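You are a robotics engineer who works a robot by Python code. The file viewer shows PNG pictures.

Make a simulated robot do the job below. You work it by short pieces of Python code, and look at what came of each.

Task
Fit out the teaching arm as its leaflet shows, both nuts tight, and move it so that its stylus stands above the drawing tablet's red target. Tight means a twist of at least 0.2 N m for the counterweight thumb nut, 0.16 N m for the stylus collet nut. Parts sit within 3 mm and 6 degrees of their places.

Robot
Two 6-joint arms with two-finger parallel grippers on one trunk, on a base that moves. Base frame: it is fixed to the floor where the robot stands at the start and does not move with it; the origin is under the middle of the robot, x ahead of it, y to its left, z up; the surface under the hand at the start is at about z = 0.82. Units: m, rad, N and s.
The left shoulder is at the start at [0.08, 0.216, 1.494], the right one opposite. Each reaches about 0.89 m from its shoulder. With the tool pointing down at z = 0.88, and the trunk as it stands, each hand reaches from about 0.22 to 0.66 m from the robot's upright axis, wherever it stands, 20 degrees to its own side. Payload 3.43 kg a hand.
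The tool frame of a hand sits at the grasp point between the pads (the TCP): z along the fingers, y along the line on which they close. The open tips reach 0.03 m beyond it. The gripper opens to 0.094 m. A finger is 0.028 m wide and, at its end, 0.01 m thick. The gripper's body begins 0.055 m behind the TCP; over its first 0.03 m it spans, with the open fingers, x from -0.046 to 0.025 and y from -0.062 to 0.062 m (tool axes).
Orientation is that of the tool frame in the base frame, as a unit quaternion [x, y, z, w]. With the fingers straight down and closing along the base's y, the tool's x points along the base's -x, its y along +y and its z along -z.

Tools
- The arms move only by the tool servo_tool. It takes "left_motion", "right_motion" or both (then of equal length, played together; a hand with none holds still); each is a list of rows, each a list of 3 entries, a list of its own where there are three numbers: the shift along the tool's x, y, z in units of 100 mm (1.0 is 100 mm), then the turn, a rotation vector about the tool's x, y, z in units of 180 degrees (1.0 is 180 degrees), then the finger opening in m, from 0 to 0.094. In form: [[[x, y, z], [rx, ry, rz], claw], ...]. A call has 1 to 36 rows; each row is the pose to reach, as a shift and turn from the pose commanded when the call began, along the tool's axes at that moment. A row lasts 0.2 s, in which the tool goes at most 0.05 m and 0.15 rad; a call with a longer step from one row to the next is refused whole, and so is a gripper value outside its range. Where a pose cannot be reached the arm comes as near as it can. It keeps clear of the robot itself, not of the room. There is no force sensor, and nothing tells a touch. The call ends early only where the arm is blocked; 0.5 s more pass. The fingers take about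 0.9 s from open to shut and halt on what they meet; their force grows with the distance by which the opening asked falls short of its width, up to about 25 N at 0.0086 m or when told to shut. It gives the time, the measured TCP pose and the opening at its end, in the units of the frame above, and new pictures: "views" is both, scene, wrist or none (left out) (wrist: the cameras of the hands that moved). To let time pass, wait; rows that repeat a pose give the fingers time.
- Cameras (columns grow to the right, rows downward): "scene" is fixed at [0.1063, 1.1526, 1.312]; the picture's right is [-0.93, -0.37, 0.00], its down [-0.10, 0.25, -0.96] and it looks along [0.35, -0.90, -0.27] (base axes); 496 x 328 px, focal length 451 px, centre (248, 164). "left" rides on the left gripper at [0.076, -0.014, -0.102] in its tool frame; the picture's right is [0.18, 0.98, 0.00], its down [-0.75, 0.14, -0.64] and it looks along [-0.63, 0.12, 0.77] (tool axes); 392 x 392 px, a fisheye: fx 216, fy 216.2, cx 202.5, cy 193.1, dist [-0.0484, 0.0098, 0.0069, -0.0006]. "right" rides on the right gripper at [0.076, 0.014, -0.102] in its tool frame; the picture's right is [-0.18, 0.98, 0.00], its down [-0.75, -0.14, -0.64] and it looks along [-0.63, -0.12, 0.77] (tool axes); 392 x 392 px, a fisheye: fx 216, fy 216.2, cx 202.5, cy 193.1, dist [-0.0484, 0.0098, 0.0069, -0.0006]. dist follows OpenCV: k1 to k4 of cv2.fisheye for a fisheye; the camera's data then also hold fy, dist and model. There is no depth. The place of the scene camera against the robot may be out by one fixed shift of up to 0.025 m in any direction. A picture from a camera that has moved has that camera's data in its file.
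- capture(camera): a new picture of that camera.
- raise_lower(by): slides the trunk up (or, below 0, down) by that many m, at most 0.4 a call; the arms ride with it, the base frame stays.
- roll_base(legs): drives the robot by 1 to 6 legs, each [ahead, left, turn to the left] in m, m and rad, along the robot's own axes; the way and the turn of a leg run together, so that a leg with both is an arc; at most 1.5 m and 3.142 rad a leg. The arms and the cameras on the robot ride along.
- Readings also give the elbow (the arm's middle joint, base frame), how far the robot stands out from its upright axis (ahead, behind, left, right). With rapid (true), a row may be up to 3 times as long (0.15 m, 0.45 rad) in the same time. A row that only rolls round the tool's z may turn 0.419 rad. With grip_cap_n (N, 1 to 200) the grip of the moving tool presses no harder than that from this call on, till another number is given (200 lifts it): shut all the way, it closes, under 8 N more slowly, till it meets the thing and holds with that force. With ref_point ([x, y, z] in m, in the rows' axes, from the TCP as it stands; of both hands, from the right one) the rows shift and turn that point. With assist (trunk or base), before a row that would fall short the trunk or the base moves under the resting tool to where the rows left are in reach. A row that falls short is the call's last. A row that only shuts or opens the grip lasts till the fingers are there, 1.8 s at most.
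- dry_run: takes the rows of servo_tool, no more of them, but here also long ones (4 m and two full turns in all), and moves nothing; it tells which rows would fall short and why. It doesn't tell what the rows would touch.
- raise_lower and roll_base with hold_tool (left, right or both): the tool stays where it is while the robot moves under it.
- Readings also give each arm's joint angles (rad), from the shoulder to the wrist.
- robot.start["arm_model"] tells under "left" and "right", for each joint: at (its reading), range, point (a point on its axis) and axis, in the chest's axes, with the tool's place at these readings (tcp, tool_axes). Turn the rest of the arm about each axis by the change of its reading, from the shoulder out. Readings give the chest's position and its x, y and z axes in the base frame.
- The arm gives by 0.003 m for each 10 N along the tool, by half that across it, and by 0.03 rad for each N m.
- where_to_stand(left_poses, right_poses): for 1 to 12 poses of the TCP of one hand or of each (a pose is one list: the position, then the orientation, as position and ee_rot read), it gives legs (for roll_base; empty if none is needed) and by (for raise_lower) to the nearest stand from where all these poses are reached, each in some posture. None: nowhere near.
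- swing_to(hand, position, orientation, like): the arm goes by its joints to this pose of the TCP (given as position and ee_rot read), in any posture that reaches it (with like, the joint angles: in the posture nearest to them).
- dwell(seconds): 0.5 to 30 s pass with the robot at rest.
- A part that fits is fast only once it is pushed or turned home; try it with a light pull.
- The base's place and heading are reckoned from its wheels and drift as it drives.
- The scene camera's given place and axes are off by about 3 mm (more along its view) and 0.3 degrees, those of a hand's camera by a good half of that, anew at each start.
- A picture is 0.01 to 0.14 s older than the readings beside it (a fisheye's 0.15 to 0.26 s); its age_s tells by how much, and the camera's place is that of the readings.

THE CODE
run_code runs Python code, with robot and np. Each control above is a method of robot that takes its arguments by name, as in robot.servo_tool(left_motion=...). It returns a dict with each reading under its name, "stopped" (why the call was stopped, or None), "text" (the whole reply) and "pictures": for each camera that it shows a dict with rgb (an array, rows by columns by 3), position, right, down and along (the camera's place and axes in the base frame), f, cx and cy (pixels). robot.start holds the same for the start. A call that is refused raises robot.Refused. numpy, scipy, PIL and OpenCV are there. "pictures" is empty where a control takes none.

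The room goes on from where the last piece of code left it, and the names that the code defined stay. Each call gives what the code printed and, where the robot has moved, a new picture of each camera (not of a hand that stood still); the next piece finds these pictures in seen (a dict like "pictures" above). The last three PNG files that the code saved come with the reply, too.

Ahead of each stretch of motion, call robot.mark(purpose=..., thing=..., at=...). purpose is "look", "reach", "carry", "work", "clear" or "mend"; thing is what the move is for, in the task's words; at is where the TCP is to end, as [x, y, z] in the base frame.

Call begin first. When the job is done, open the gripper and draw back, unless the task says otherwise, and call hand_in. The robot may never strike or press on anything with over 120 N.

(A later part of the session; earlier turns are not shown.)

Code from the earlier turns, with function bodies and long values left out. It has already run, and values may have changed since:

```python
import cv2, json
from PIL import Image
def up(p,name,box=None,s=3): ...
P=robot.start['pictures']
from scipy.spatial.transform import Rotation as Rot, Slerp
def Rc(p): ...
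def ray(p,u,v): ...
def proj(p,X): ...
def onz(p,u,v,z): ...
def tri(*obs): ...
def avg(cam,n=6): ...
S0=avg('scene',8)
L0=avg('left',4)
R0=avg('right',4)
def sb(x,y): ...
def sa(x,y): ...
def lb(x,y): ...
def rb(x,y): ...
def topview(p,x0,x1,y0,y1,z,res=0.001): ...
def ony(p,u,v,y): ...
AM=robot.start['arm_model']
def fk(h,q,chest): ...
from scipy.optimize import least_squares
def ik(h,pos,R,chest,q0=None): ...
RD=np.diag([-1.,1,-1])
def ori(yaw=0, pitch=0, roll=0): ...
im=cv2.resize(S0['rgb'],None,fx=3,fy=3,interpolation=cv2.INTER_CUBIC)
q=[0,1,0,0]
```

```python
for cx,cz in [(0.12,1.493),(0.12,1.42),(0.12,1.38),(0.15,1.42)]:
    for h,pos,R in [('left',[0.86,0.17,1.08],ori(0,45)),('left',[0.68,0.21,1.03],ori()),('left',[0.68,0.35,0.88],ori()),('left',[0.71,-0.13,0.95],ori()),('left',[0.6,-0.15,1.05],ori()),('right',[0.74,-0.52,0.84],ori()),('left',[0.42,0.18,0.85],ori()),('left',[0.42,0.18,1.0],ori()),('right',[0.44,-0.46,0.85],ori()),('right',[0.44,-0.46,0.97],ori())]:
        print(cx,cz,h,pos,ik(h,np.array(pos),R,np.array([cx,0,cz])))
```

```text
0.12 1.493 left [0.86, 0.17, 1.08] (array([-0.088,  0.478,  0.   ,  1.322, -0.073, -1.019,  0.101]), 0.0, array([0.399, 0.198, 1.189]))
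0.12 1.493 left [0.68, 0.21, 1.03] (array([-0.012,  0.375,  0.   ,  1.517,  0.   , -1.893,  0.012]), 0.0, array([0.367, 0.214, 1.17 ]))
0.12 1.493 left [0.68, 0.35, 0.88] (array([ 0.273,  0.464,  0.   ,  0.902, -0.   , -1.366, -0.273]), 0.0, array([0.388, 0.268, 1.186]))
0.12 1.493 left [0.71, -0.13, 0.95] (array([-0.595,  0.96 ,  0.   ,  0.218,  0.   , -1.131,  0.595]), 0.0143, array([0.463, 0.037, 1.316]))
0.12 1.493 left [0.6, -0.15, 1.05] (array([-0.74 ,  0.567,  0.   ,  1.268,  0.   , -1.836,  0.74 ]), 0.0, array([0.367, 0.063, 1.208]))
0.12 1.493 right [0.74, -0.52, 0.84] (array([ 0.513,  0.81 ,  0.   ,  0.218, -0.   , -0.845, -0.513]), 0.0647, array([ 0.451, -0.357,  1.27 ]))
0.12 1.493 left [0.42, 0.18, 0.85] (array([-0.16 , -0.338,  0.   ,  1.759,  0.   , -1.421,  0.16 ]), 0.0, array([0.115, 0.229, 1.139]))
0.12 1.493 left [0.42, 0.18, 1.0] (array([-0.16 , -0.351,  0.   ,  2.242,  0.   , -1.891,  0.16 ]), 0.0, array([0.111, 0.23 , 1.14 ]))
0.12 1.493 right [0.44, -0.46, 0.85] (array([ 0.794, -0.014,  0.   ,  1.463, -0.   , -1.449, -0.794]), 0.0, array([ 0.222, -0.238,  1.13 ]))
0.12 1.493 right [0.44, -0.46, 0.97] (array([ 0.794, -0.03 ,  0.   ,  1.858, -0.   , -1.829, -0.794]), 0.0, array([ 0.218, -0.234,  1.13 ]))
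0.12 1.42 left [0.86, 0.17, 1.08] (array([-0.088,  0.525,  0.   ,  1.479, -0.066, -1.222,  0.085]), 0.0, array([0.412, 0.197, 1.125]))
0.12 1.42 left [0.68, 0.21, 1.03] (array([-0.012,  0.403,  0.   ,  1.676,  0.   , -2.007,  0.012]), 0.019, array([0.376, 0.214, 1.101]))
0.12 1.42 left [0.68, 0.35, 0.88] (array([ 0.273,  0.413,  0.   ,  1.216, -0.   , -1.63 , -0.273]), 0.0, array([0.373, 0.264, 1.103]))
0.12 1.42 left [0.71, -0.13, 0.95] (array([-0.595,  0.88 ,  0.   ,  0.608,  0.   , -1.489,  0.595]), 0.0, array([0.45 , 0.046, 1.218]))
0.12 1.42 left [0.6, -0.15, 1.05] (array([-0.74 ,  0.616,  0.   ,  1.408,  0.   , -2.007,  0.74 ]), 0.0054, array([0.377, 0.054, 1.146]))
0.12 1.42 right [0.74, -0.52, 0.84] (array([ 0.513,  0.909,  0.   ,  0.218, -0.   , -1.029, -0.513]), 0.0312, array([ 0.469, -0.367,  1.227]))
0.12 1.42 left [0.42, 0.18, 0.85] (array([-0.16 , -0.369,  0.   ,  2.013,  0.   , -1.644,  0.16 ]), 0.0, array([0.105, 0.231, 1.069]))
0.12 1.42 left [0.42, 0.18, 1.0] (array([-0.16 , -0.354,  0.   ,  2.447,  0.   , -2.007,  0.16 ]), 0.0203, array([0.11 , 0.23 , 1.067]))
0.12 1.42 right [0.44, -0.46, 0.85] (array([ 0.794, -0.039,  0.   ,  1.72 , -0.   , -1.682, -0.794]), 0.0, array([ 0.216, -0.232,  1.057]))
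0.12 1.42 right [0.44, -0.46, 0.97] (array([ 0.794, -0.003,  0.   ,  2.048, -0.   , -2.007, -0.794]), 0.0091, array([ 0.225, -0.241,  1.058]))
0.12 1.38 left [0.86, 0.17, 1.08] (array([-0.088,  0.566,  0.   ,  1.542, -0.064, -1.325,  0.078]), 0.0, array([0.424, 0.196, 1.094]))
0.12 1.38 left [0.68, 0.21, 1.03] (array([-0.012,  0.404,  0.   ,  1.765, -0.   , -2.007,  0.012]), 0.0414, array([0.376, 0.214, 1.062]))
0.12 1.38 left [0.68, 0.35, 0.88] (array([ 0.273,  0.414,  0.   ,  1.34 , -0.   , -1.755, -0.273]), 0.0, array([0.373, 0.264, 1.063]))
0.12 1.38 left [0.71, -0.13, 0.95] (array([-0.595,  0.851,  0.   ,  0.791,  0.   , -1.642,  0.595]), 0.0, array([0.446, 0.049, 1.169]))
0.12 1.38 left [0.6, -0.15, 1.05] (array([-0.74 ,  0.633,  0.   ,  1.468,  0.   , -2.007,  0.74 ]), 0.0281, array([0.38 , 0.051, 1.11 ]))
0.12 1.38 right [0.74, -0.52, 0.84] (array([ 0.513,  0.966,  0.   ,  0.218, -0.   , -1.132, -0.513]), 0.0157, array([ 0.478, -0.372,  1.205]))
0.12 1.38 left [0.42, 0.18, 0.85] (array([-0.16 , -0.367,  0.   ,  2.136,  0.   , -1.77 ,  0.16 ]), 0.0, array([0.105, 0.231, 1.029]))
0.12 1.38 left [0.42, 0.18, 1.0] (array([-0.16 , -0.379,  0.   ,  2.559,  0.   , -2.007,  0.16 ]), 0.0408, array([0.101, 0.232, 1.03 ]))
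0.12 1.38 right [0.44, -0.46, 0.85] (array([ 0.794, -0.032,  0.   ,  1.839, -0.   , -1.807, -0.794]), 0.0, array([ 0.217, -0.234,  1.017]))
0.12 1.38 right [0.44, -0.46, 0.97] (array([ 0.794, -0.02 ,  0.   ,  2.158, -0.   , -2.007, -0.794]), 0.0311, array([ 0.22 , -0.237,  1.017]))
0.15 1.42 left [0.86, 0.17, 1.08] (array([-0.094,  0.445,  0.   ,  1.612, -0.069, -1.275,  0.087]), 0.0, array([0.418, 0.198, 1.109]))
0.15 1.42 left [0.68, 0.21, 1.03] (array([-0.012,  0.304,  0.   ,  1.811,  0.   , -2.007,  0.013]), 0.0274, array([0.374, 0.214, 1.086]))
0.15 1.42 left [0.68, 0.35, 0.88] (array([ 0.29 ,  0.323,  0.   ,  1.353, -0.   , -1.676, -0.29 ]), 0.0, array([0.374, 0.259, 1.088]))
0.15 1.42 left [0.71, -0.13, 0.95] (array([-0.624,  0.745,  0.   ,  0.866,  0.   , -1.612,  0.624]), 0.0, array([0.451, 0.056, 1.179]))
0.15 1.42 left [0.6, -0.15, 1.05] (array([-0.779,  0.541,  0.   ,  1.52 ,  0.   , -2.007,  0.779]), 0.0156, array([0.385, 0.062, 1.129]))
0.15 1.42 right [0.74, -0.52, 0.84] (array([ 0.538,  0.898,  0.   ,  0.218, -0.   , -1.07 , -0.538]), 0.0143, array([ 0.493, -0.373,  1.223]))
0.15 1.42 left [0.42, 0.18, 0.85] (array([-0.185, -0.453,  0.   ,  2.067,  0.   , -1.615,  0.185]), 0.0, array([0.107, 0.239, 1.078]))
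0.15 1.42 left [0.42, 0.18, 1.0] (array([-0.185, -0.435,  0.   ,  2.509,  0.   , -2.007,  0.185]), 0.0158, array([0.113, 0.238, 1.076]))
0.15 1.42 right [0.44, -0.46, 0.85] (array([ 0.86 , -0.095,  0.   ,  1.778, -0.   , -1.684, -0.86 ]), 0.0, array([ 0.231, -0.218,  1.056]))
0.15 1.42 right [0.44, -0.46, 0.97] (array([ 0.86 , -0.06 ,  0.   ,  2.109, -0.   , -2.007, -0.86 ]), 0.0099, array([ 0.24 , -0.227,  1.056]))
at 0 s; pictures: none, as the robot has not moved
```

```python
MOUNT={}
for h in ['left','right']:
    p=P[h]; tcp=np.array(AM[h]['tcp'])+np.array([0,0,1.4936]); Rt=np.array(AM[h]['tool_axes']).T
    Rt=Rot.from_matrix(Rt).as_matrix()
    MOUNT[h]=(Rt.T@(np.array(p['position'])-tcp), Rt.T@Rot.from_matrix(Rc(p).T).as_matrix())
    print(h,MOUNT[h])
def toolpose(h,p):
    t,Rm=MOUNT[h]; R=Rot.from_matrix(Rc(p).T).as_matrix()@Rm.T
    return np.array(p['position'])-R@t,R
robot.mark(purpose='reach',thing='teaching arm and its leaflet',at=[0.667,0.471,1.065])
r=robot.roll_base(legs=[[0.14,0,0]])
print(r['text'])
S1=r['pictures']['scene']; L1=avg('left',2); R1=avg('right',2)
print(toolpose('left',L1),toolpose('right',R1))
up(L1,'a.png',None,3); up(R1,'b.png',None,3)
```

```text
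left (array([ 0.07597071, -0.01398217, -0.10232419]), array([[ 1.84795554e-01, -7.52886721e-01, -6.31674115e-01],
       [ 9.82776985e-01,  1.41590150e-01,  1.18750273e-01],
       [ 3.33288948e-05, -6.42739305e-01,  7.66084972e-01]]))
right (array([ 0.07547817,  0.01510755, -0.1016151 ]), array([[-1.84916438e-01, -7.52885774e-01, -6.31639868e-01],
       [ 9.82753853e-01, -1.42240258e-01, -1.18163338e-01],
       [-8.81121595e-04, -6.42596857e-01,  7.66203956e-01]]))
time_s: 2.5
left_position: [0.6668, 0.4691, 1.0654]
left_ee_rot: [0.002, 1.0, 0.0, -0.001]
left_width: 0.0939
left_joint angles: [0.52, 0.492, 0.0, 1.442, 0.0, -1.934, -0.52]
left_elbow: [0.3948, 0.3156, 1.1896]
right_position: [0.6405, -0.4057, 0.9987]
right_ee_rot: [0.002, 1.0, 0.0, -0.002]
right_width: 0.0941
right_joint angles: [0.417, 0.309, 0.0, 1.52, 0.0, -1.829, -0.417]
right_elbow: [0.351, -0.2761, 1.1618]
trunk travel left (down, up): [-0.825, 0.015]
robot x, y, heading: [0.1396, -0.0005, -0.005]
stands out: [0.579, 0.361, 0.533, 0.465]
chest position: [0.1409, -0.0012, 1.493]
chest axes: [[1.0, -0.0033, -0.0014], [0.0033, 1.0, 0.0], [0.0014, 0.0, 1.0]]
(array([0.66545893, 0.46878847, 1.06405324]), array([[-9.99990356e-01,  4.07341606e-03, -1.64180650e-03],
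       [ 4.07316708e-03,  9.99991693e-01,  1.54962966e-04],
       [ 1.64242409e-03,  1.48274119e-04, -9.99998640e-01]])) (array([ 0.63910494, -0.40603474,  0.99950558]), array([[-0.99999638,  0.00232438, -0.00135646],
       [ 0.0023264 ,  0.99999618, -0.0014925 ],
       [ 0.00135298, -0.00149565, -0.99999797]]))
at 2 s; pictures: scene, right, left, a.png, b.png
```

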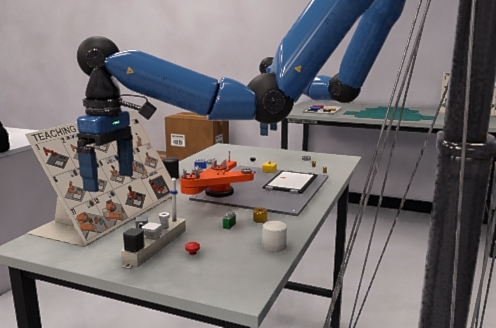

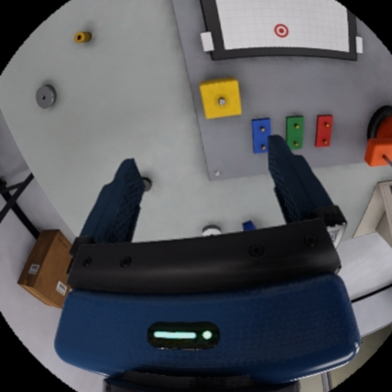

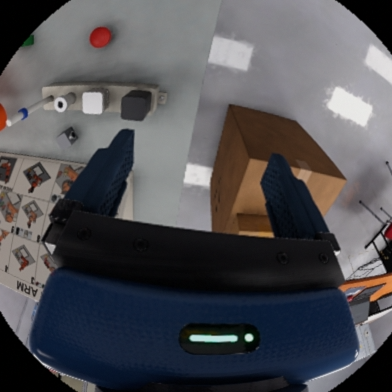

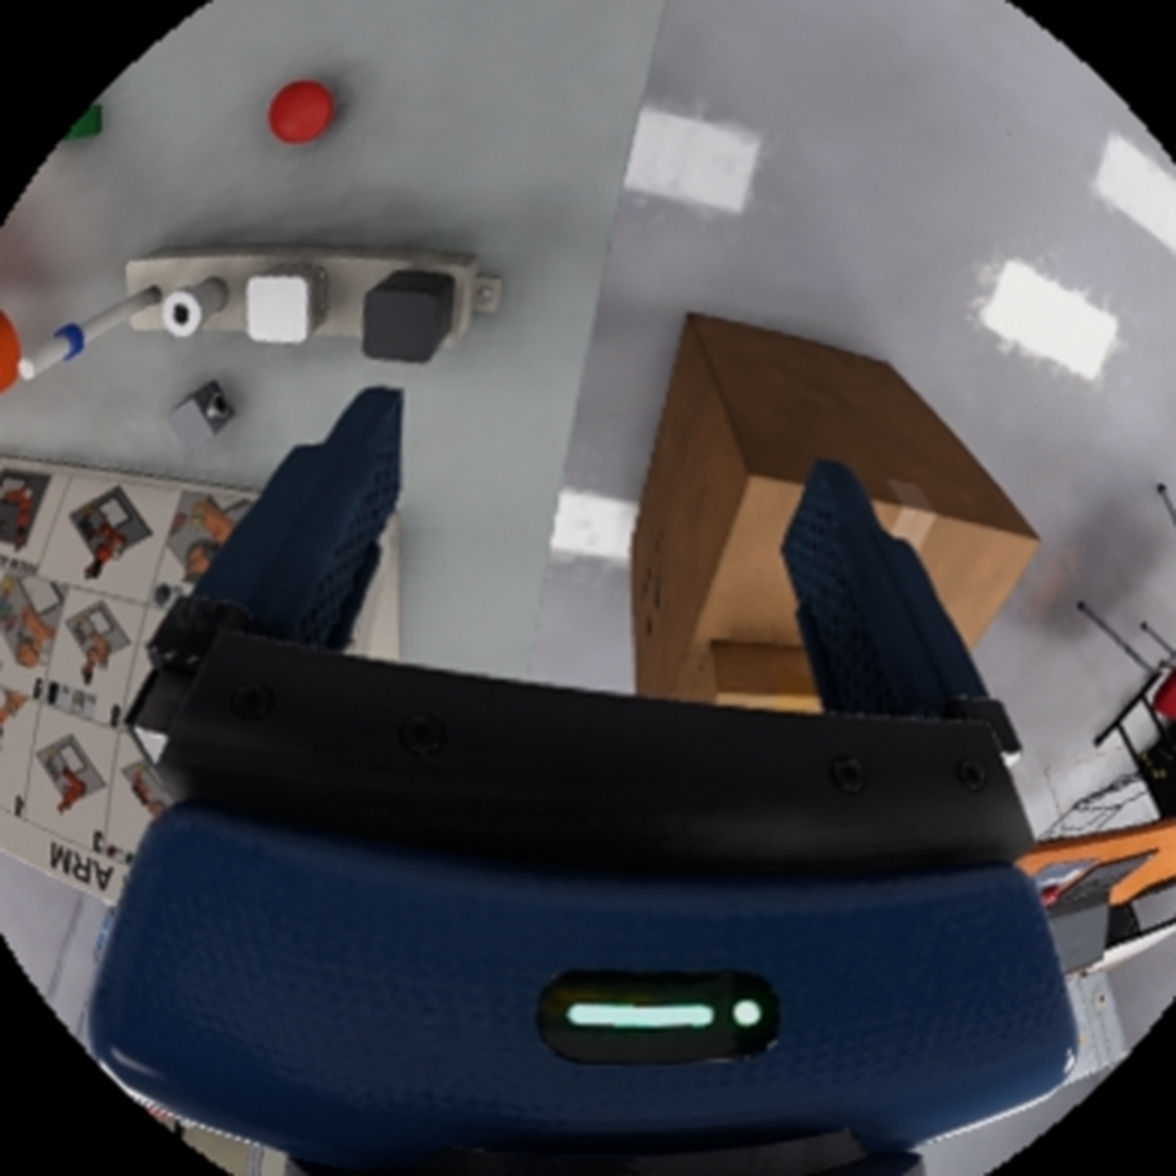

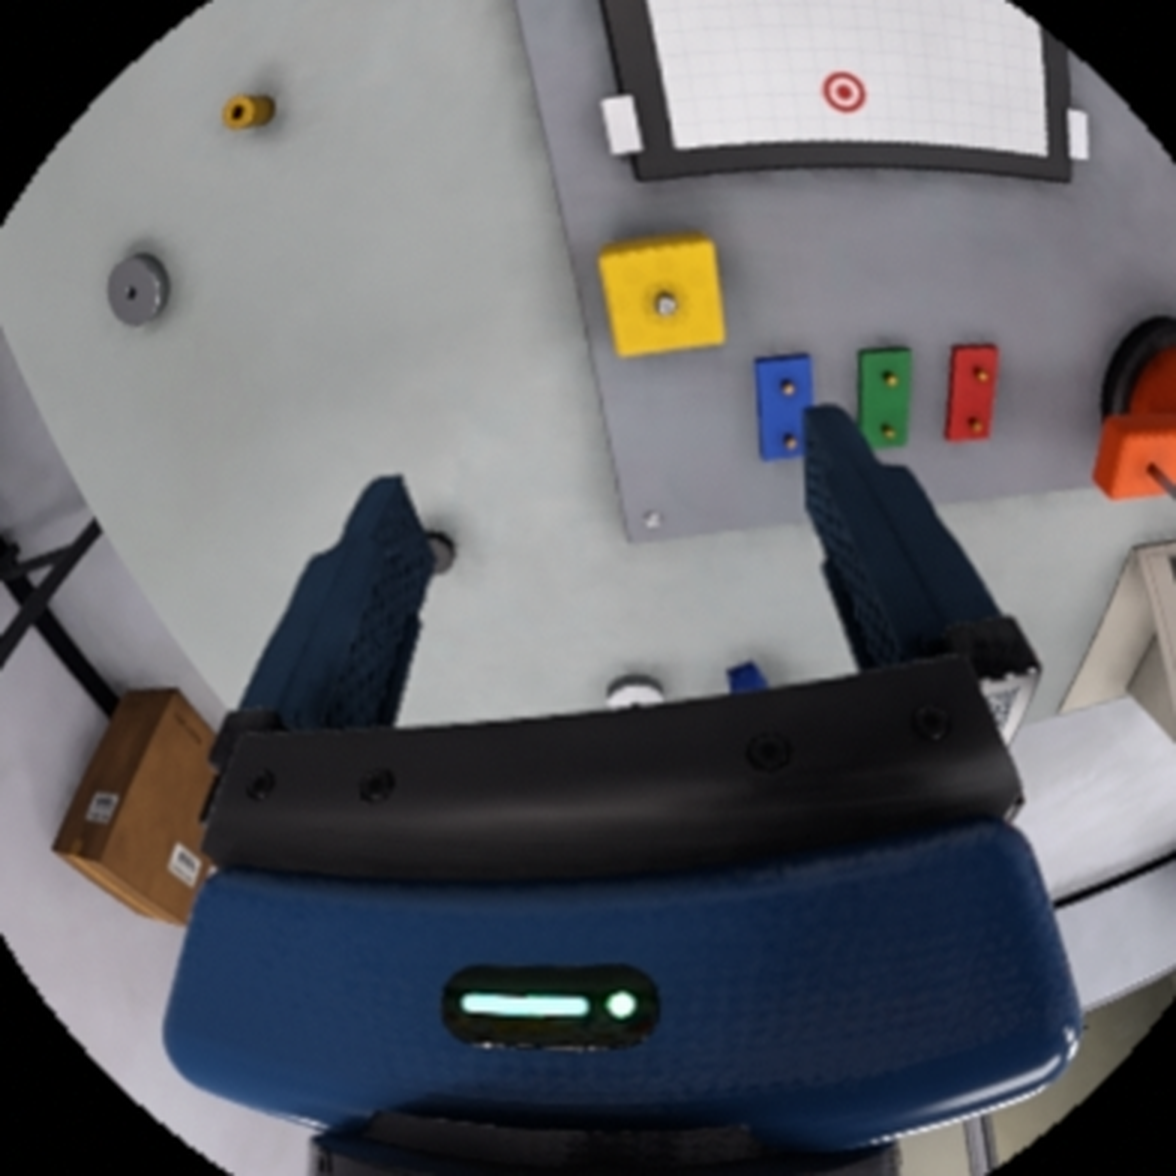

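```python
Rl=MOUNT['left'][1]; Mx=np.diag([1,-1,1.]); 
MOUNT['left']=(np.array([0.0758,-0.0143,-0.1020]),Rl)
MOUNT['right']=(np.array([0.0758,0.0143,-0.1020]),Mx@Rl@np.diag([-1,1,1.]))
CMD={h:[*toolpose(h,p),0.094] for h,p in [('left',L1),('right',R1)]}
PIC={}; LOG=[]
def path(start,wps,v=0.04,w=0.13,blend=0.04,ease=True,wz=0.36):
    # wps: (pos,R,width[,speed]); rounded polyline, sampled in rows
    pts=[tuple(start)+(v,)]+[tuple(x) if len(x)==4 else tuple(x)+(v,) for x in wps]
    Ps=[];Qs=[];Ws=[];Ts=[0]
    for i in range(len(pts)-1):
        a,b=pts[i],pts[i+1]; d=np.linalg.norm(np.array(b[0])-a[0]); rv=Rot.from_matrix(a[1].T@b[1]).as_rotvec(); an=np.linalg.norm(rv)
        pure=d<0.002 and np.linalg.norm(rv[:2])<0.003
        Ts.append(Ts[-1]+max(d/b[3],an/(wz if pure else w),abs(b[2]-a[2])/0.025,1e-3))
    Ts=np.array(Ts); T=Ts[-1]
    sl=Slerp(Ts,Rot.from_matrix([p[1] for p in pts])); PP=np.array([p[0] for p in pts],float); WW=[p[2] for p in pts]
    hw=0.75 if ease else 0.0   # half width of the smoothing window, rows
    n=max(1,int(np.ceil(T+2*hw-0.25))); out=[]
    for k in range(1,n+1):
        t=k/n*(T+2*hw)-hw; ts=np.clip(t+np.linspace(-hw,hw,9),0,T)
        pos=np.array([np.interp(ts,Ts,PP[:,j]).mean() for j in range(3)])
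        out.append((pos,sl(ts).mean().as_matrix(),float(np.interp(ts,Ts,WW).mean())))
    out[-1]=(PP[-1],pts[-1][1],WW[-1])
    return out
def torows(h,seq):
    p0,R0_,_=CMD[h]
    return [[(R0_.T@(np.array(p)-p0)/0.1).tolist(),(Rot.from_matrix(R0_.T@R).as_rotvec()/np.pi).tolist(),float(np.clip(w,0,0.094))] for p,R,w in seq]
def meas(h,r): return np.array(r[h+'_position']),Rot.from_quat(r[h+'_ee_rot']).as_matrix()
def play(seqs,views='wrist',quiet=False,**kw):
    global last
    n=max(len(s) for s in seqs.values())
    seqs={h:list(s)+[s[-1]]*(n-len(s)) for h,s in seqs.items()}
    for i in range(0,n,36):
        part={h:s[i:i+36] for h,s in seqs.items()}
        a={h+'_motion':torows(h,s) for h,s in part.items()}
        r=robot.servo_tool(**a,**kw); last=r
        for h,s in part.items(): CMD[h]=[np.array(s[-1][0],float),s[-1][1],s[-1][2]]
        if r['stopped']: print('STOPPED',r['text']); break
    for h in seqs:
        if views:
            p=robot.capture(camera=h)['pictures'][h]; PIC[h]=p; tp,tR=toolpose(h,p)
        else: tp,tR=meas(h,r)
        LOG.append((h,CMD[h][0].copy(),CMD[h][1].copy(),tp,tR,meas(h,r)))
        if not quiet: print(h,'t',r['time_s'],'cmd',CMD[h][0].round(4),'err cam mm',((tp-CMD[h][0])*1e3).round(1),'err read',((meas(h,r)[0]-CMD[h][0])*1e3).round(1),'rot deg',np.degrees(Rot.from_matrix(tR@CMD[h][1].T).as_rotvec()).round(2),'w',r[h+'_width'],'q',r[h+'_joint angles'],'chest z',r['chest position'][2])
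    return r
def go(h,wps,v=0.04,w=0.13,ease=True,**kw):
    return play({h:path(CMD[h],[(np.array(x[0],float),)+tuple(x[1:]) for x in wps],v,w,ease=ease)},**kw)
def dry(h,wps,**kw):
    s=path(CMD[h],[(np.array(x[0],float),)+tuple(x[1:]) for x in wps],**kw)
    if len(s)>36: s=s[::-2][::-1]
    print(robot.dry_run(**{h+'_motion':torows(h,s)})['text'])
wp=[([0.872,0.265,1.085],ori(0,50),0.094)]
dry('left',wp)
robot.mark(purpose='look',thing='leaflet',at=[0.872,0.265,1.085])
go('left',wp)
LA=avg('left',4); up(LA['rgb'][::-1,::-1],'a.png',(0,140,392,392),4)
```

```text
every row is in reach
left t 4.7 cmd [0.872 0.265 1.085] err cam mm [-0.3 -3.1 -0.4] err read [ 1.9 -3.7  0.3] rot deg [-0.17  0.07  0.06] w 0.0939 q [0.099, 0.422, 0.0, 1.386, 0.093, -0.937, -0.113] chest z 1.4936
at 5 s; pictures: scene, left, a.png
```

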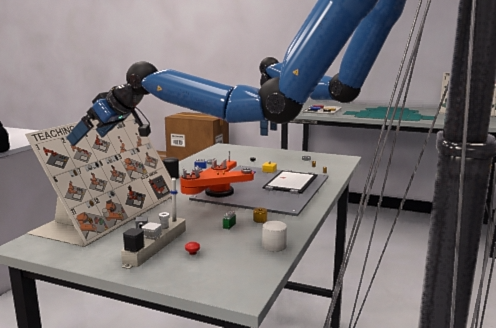

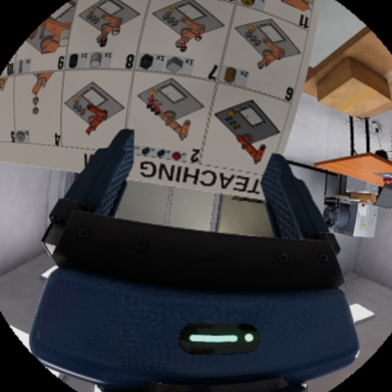

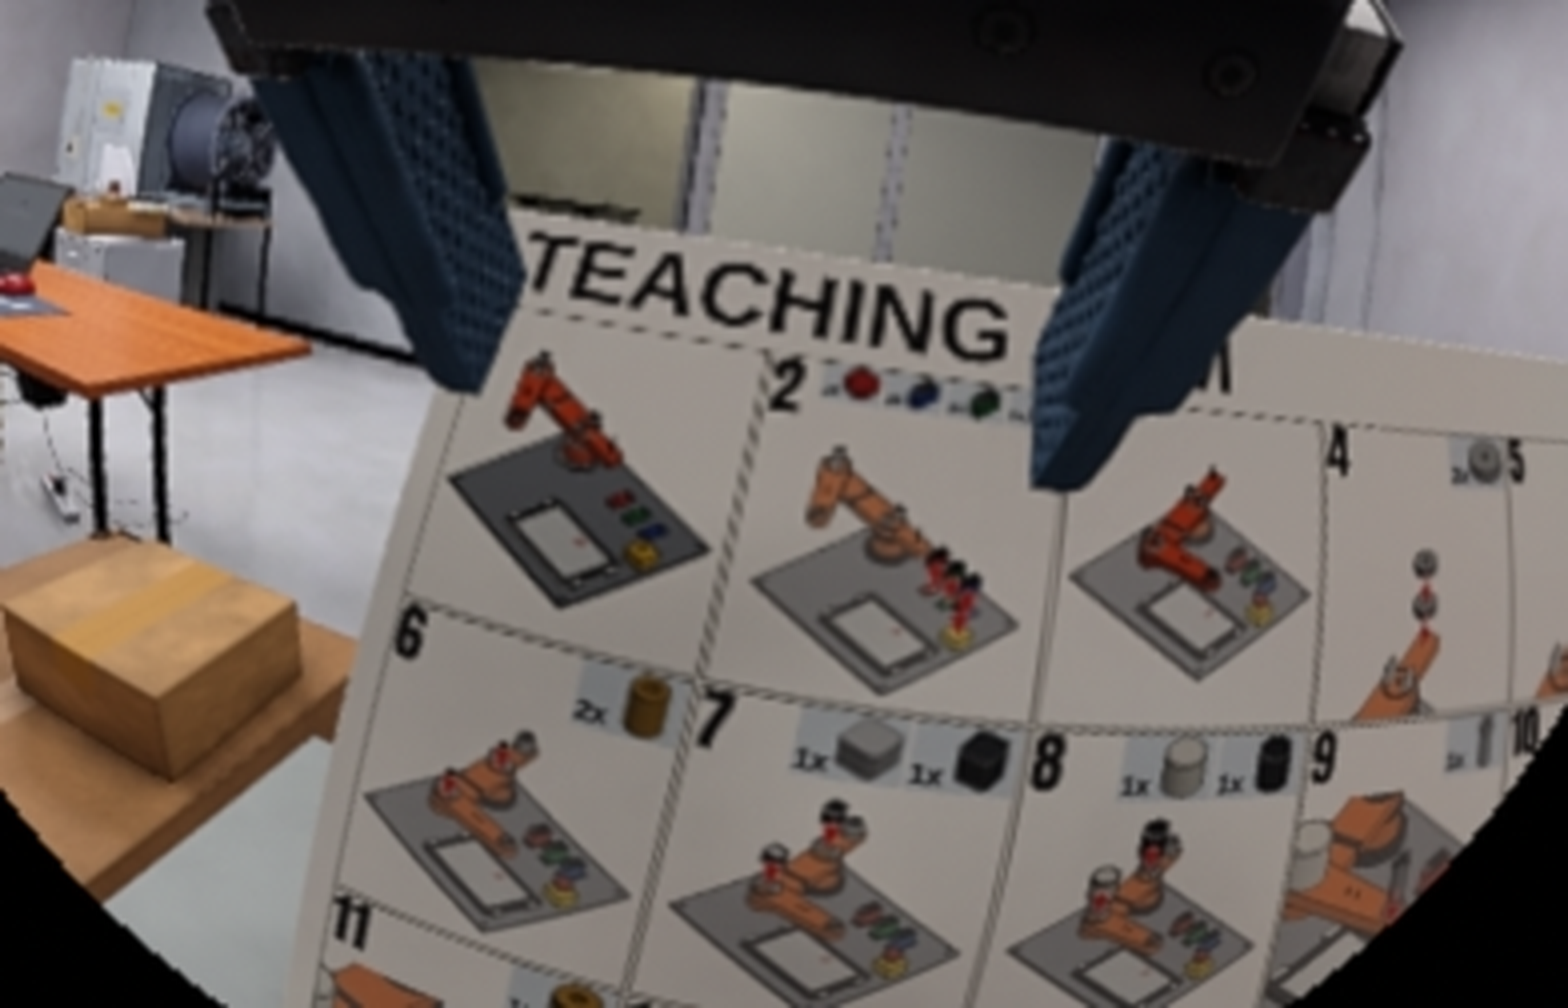

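```python
def la(x,y): return (LA,391-(x/4-.5),391-(140+y/4-.5))
def l1(x,y): return (L1,x/3-.5,y/3-.5)
pts=[tri(la(1320,720),l1(64,591)),tri(la(1035,720),l1(108,727)),tri(la(1320,424),l1(8,822)), tri(la(1320,720),l1(20,700))]
print(pts)
print(tri(la(410,596),sa(298,538)),tri(la(697,679),sa(470,478)),tri(la(1035,720),sa(620,424)),tri(la(333,885),sa(420,760)),tri(la(765,350),sa(356,268)),tri(la(1322,424),sa(655,193)))
```

```text
[(array([0.7071, 0.2962, 1.0894]), [0.0312, 0.0312]), (array([0.9097, 0.1907, 0.993 ]), [0.001, 0.001]), (array([0.947 , 0.1141, 1.067 ]), [0.0051, 0.0051]), (array([0.8695, 0.1452, 1.0168]), [0.0004, 0.0004])]
(array([0.9333, 0.3476, 0.9871]), [0.005, 0.005]) (array([0.9276, 0.2686, 0.9888]), [0.005, 0.005]) (array([0.9253, 0.1875, 0.9902]), [0.0046, 0.0046]) (array([0.8854, 0.3497, 0.9132]), [0.0053, 0.0053]) (array([0.9747, 0.2677, 1.0639]), [0.0046, 0.0046]) (array([0.9815, 0.092 , 1.0611]), [0.0041, 0.0041])
at 5 s; pictures: none, as the robot has not moved
```

```python
print('stylus top',tri(lb(122,793),l1(27,372)),'collet',tri(lb(281,703),l1(181,313)),'red',tri(lb(387,460),l1(301,112)))
robot.mark(purpose='look',thing='leaflet',at=[0.868,0.06,1.07])
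go('left',[([0.868,0.06,1.07],ori(0,48),0.094)])
LB=avg('left',4); up(LB['rgb'][::-1,::-1],'a.png',(0,140,392,392),4)
```

```text
stylus top (array([0.684 , 0.2014, 0.9617]), [0.0005, 0.0005]) collet (array([0.6837, 0.2519, 0.8879]), [0.0003, 0.0003]) red (array([0.5836, 0.294 , 0.8344]), [0.0002, 0.0002])
left t 6.6 cmd [0.868 0.06  1.07 ] err cam mm [-1.3 -2.4  1.2] err read [-0.1 -2.3  0.3] rot deg [-0.16  0.01  0.29] w 0.0939 q [-0.302, 0.485, 0.0, 1.257, -0.281, -0.948, 0.38] chest z 1.4936
at 7 s; pictures: scene, left, a.png
```

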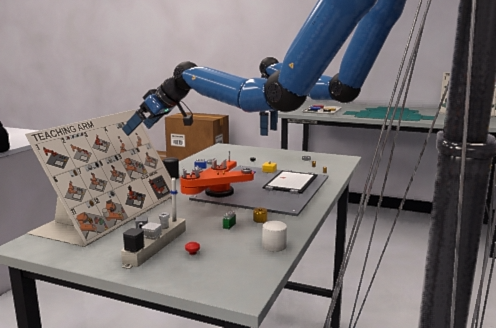

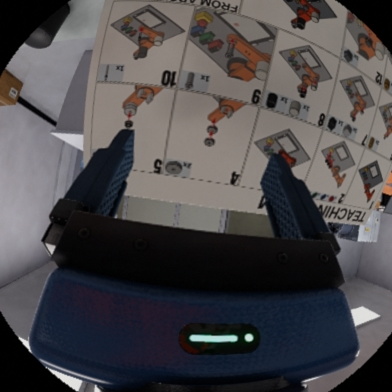

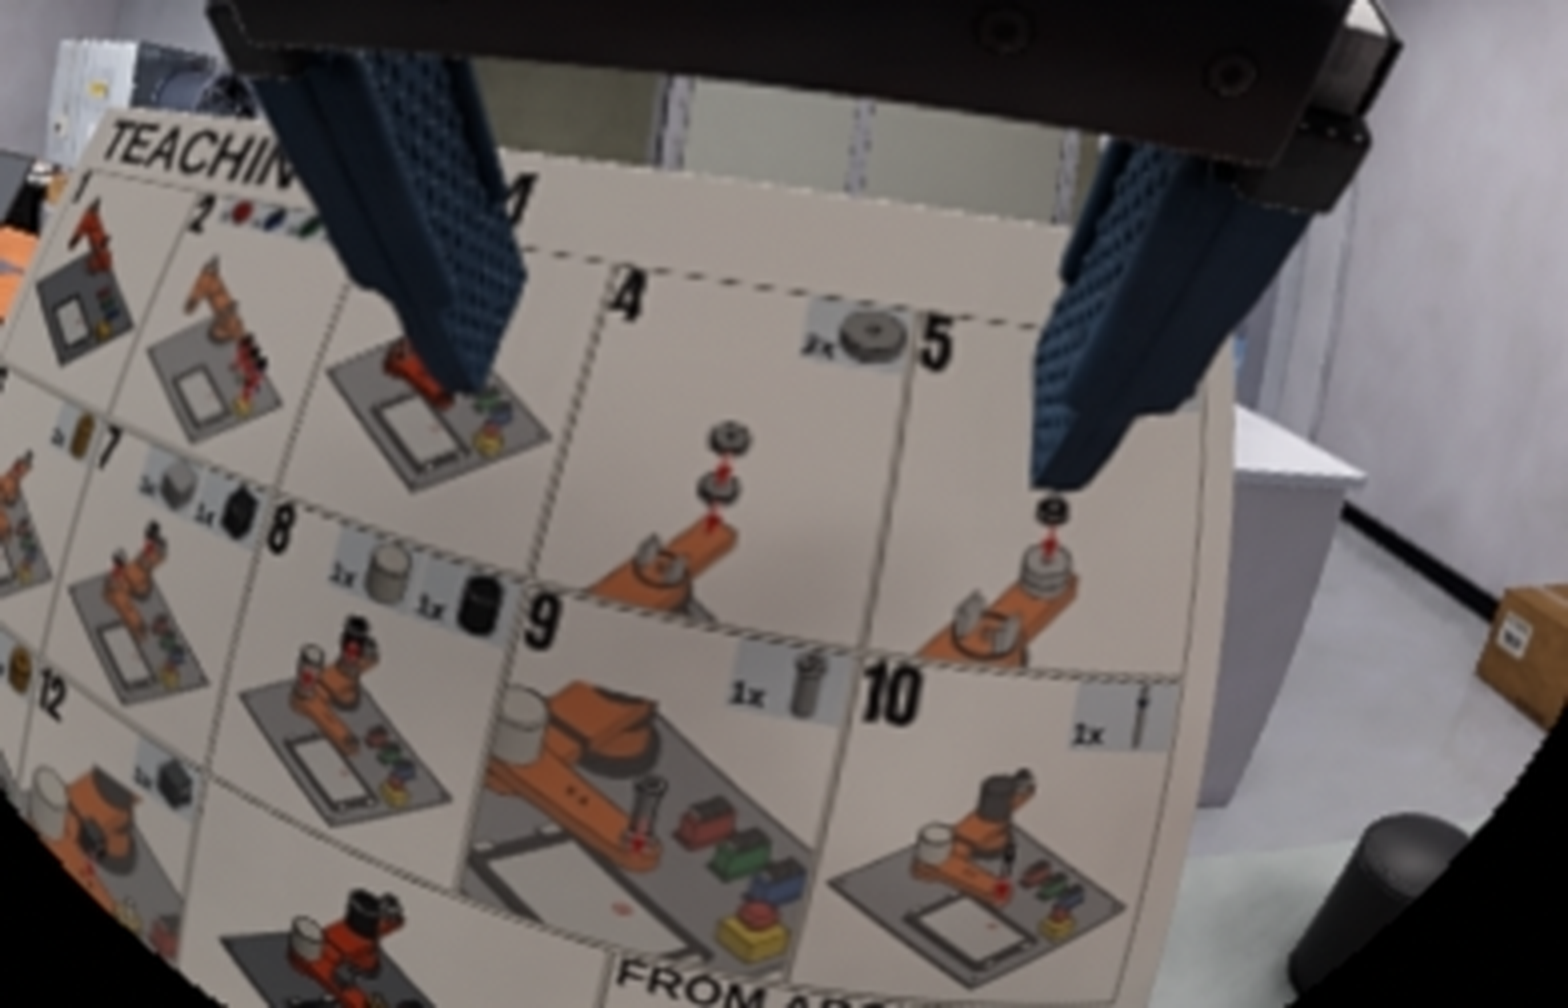

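```python
robot.mark(purpose='look',thing='leaflet',at=[0.832,0.085,0.985])
go('left',[([0.832,0.085,0.985],ori(0,24),0.094)])
LC=avg('left',4); up(LC['rgb'][::-1,::-1],'a.png',(0,140,392,392),4)
```

```text
left t 7.9 cmd [0.832 0.085 0.985] err cam mm [-0.1 -1.7  1.7] err read [ 1.2 -1.5  1.9] rot deg [ 0.08 -0.24  0.1 ] w 0.0939 q [-0.239, 0.574, 0.0, 1.002, -0.11, -1.168, 0.265] chest z 1.4936
at 8 s; pictures: scene, left, a.png
```

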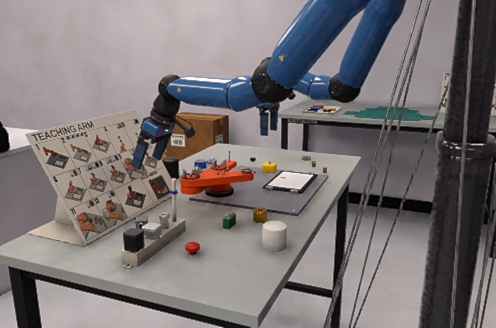

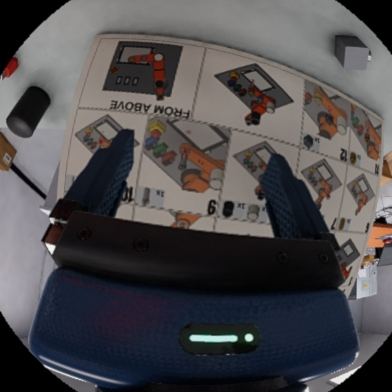

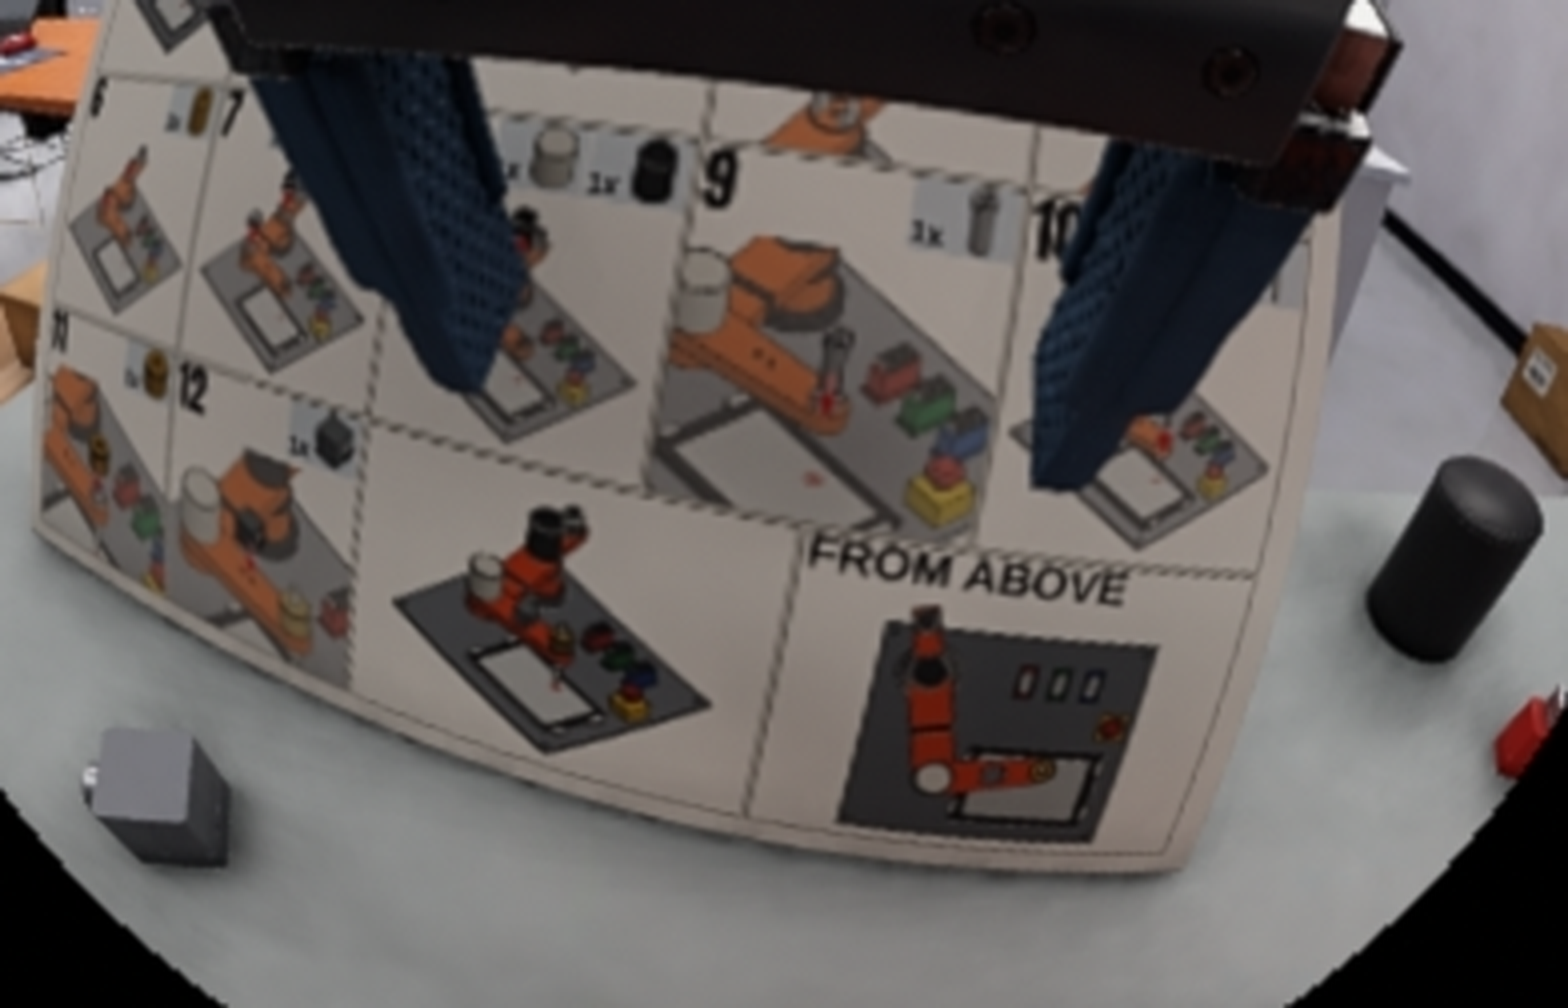

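```python
robot.mark(purpose='look',thing='leaflet',at=[0.832,0.255,0.985])
go('left',[([0.834,0.255,0.982],ori(0,20),0.094)])
LD=avg('left',4); up(LD['rgb'][::-1,::-1],'a.png',(0,140,392,392),4)
```

```text
left t 9.7 cmd [0.834 0.255 0.982] err cam mm [-1.  -0.7 -2. ] err read [ 0.8 -0.5 -1.5] rot deg [ 0.06 -0.07 -0.34] w 0.0939 q [0.079, 0.578, 0.0, 0.993, 0.03, -1.218, -0.084] chest z 1.4938
at 10 s; pictures: scene, left, a.png
```

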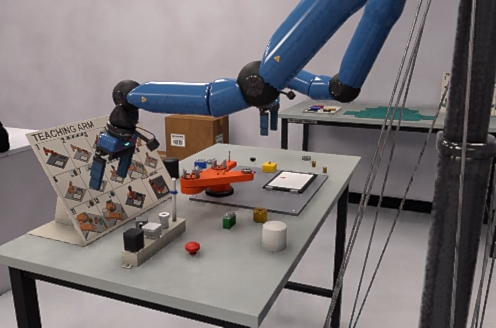

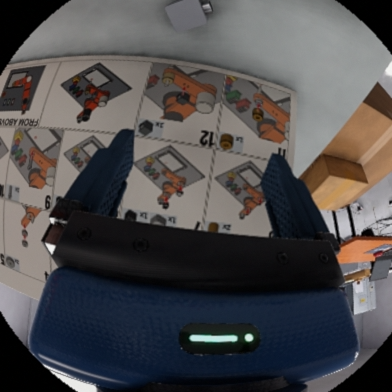

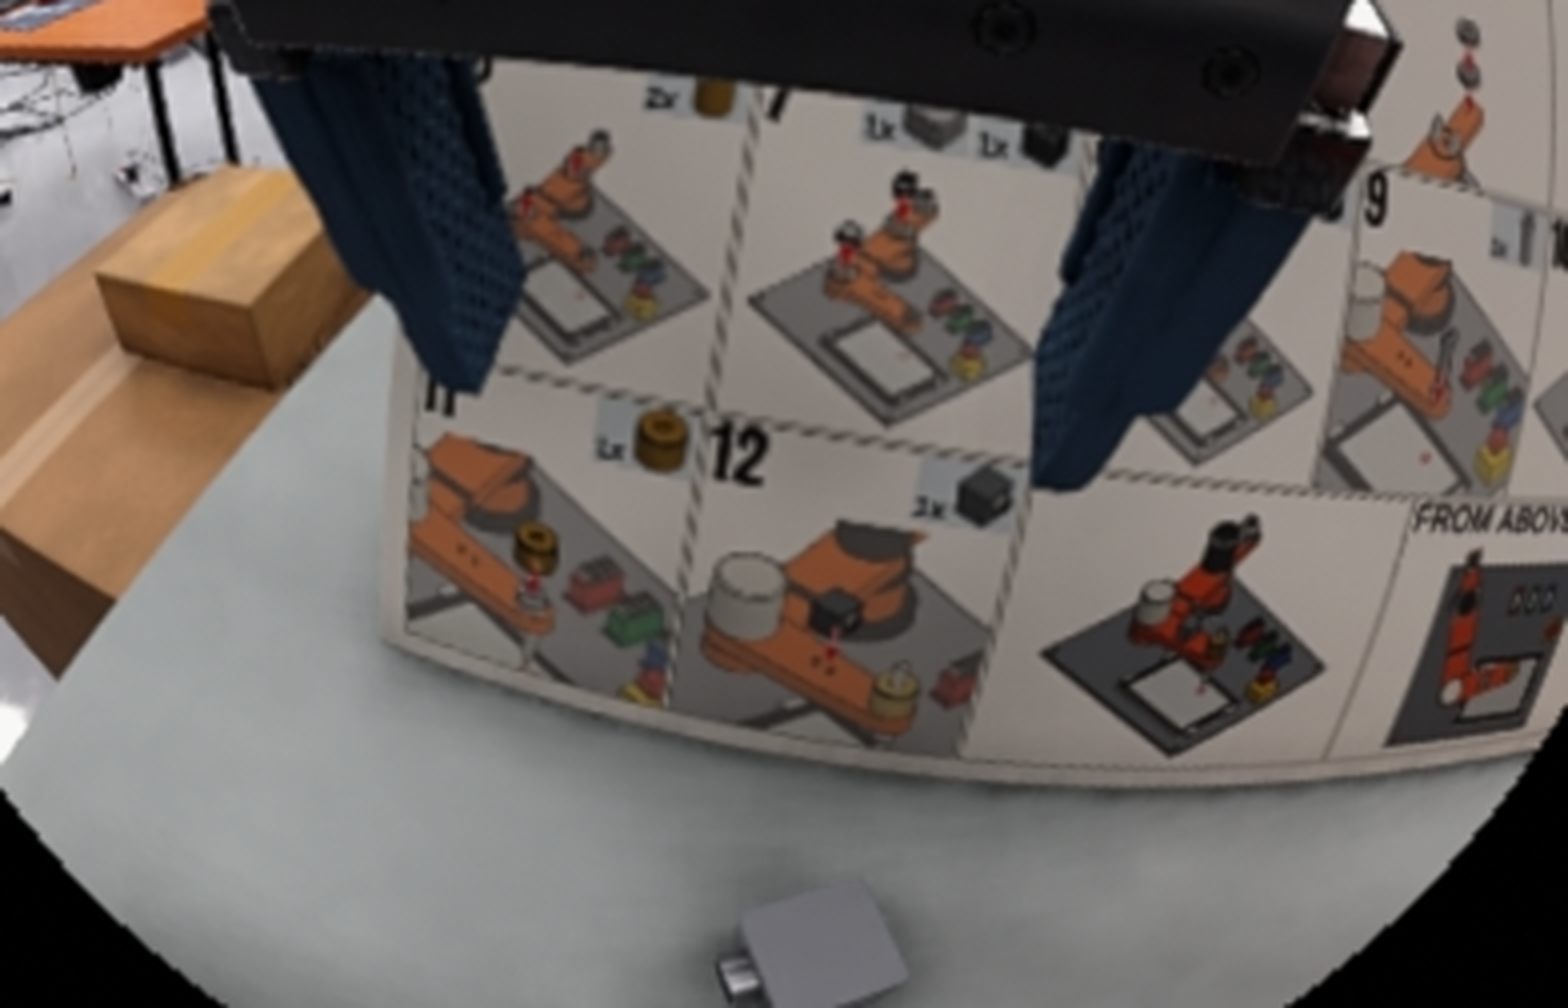

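```python
def lf(p,x,y): return (p,391-(x/4-.5),391-(140+y/4-.5))
A=[tri(lf(LA,1035,720),lf(LB,272,503)),tri(lf(LA,1318,722),lf(LB,527,578),lf(LC,703,140),lf(LD,1358,172)),tri(lf(LB,862,652),lf(LC,1033,188)),tri(lf(LB,205,775),lf(LC,370,422),lf(LD,1033,466)),tri(lf(LC,748,817),lf(LD,1326,762)),tri(lf(LC,175,355),lf(LD,706,410)),tri(lf(LA,1322,424),lf(LB,612,268)),tri(lf(LC,352,680),lf(LD,960,758))]
for a in A: print(a)
X=np.array([a[0] for a in A]); c=X.mean(0); n=np.linalg.svd(X-c)[2][2]; print(n,(X-c)@n)
ey=np.array([0,-1.,0]); ey-=n*(ey@n); ey/=np.linalg.norm(ey); ez=np.cross(n,ey); ez*=np.sign(ez[2])
def flat(p,y0,y1,s0,s1,res):
    a=np.arange(-(y0-c[1]),-(y1-c[1]),res); b=np.arange(s0,s1,-res)
    Xg=c+a[None,:,None]*ey+b[:,None,None]*ez
    uv=proj(p,Xg).astype(np.float32)
    im=cv2.remap(p['rgb'],uv[...,0],uv[...,1],cv2.INTER_LANCZOS4)
    return np.clip(im.astype(float)*1.45,0,255).astype(np.uint8)
Image.fromarray(flat(LA,0.36,0.09,0.14,-0.06,0.00018)).save('a.png')
Image.fromarray(flat(LC,0.2,-0.06,0.04,-0.15,0.00018)).save('b.png')
Image.fromarray(flat(LD,0.36,0.08,0.04,-0.15,0.00018)).save('c.png')
```

```text
(array([0.9199, 0.1871, 0.985 ]), [0.0027, 0.0027])
(array([0.9168, 0.1082, 0.9829]), [0.0051, 0.0031, 0.0072, 0.001])
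(array([0.9558, 0.0221, 0.9616]), [0.0021, 0.0021])
(array([0.8746, 0.1898, 0.9061]), [0.0028, 0.006, 0.0032])
(array([0.8233, 0.0717, 0.8359]), [0.0042, 0.0042])
(array([0.8735, 0.2693, 0.9079]), [0.0051, 0.0051])
(array([0.9601, 0.1069, 1.0596]), [0.0007, 0.0007])
(array([0.829 , 0.19  , 0.8365]), [0.0027, 0.0027])
[-0.8424741  -0.09815817  0.52971914] [ 0.00075388  0.00999782 -0.02569027 -0.00314192  0.0144832  -0.00906527
  0.01427575 -0.00161318]
at 10 s; pictures: a.png, b.png, c.png
```

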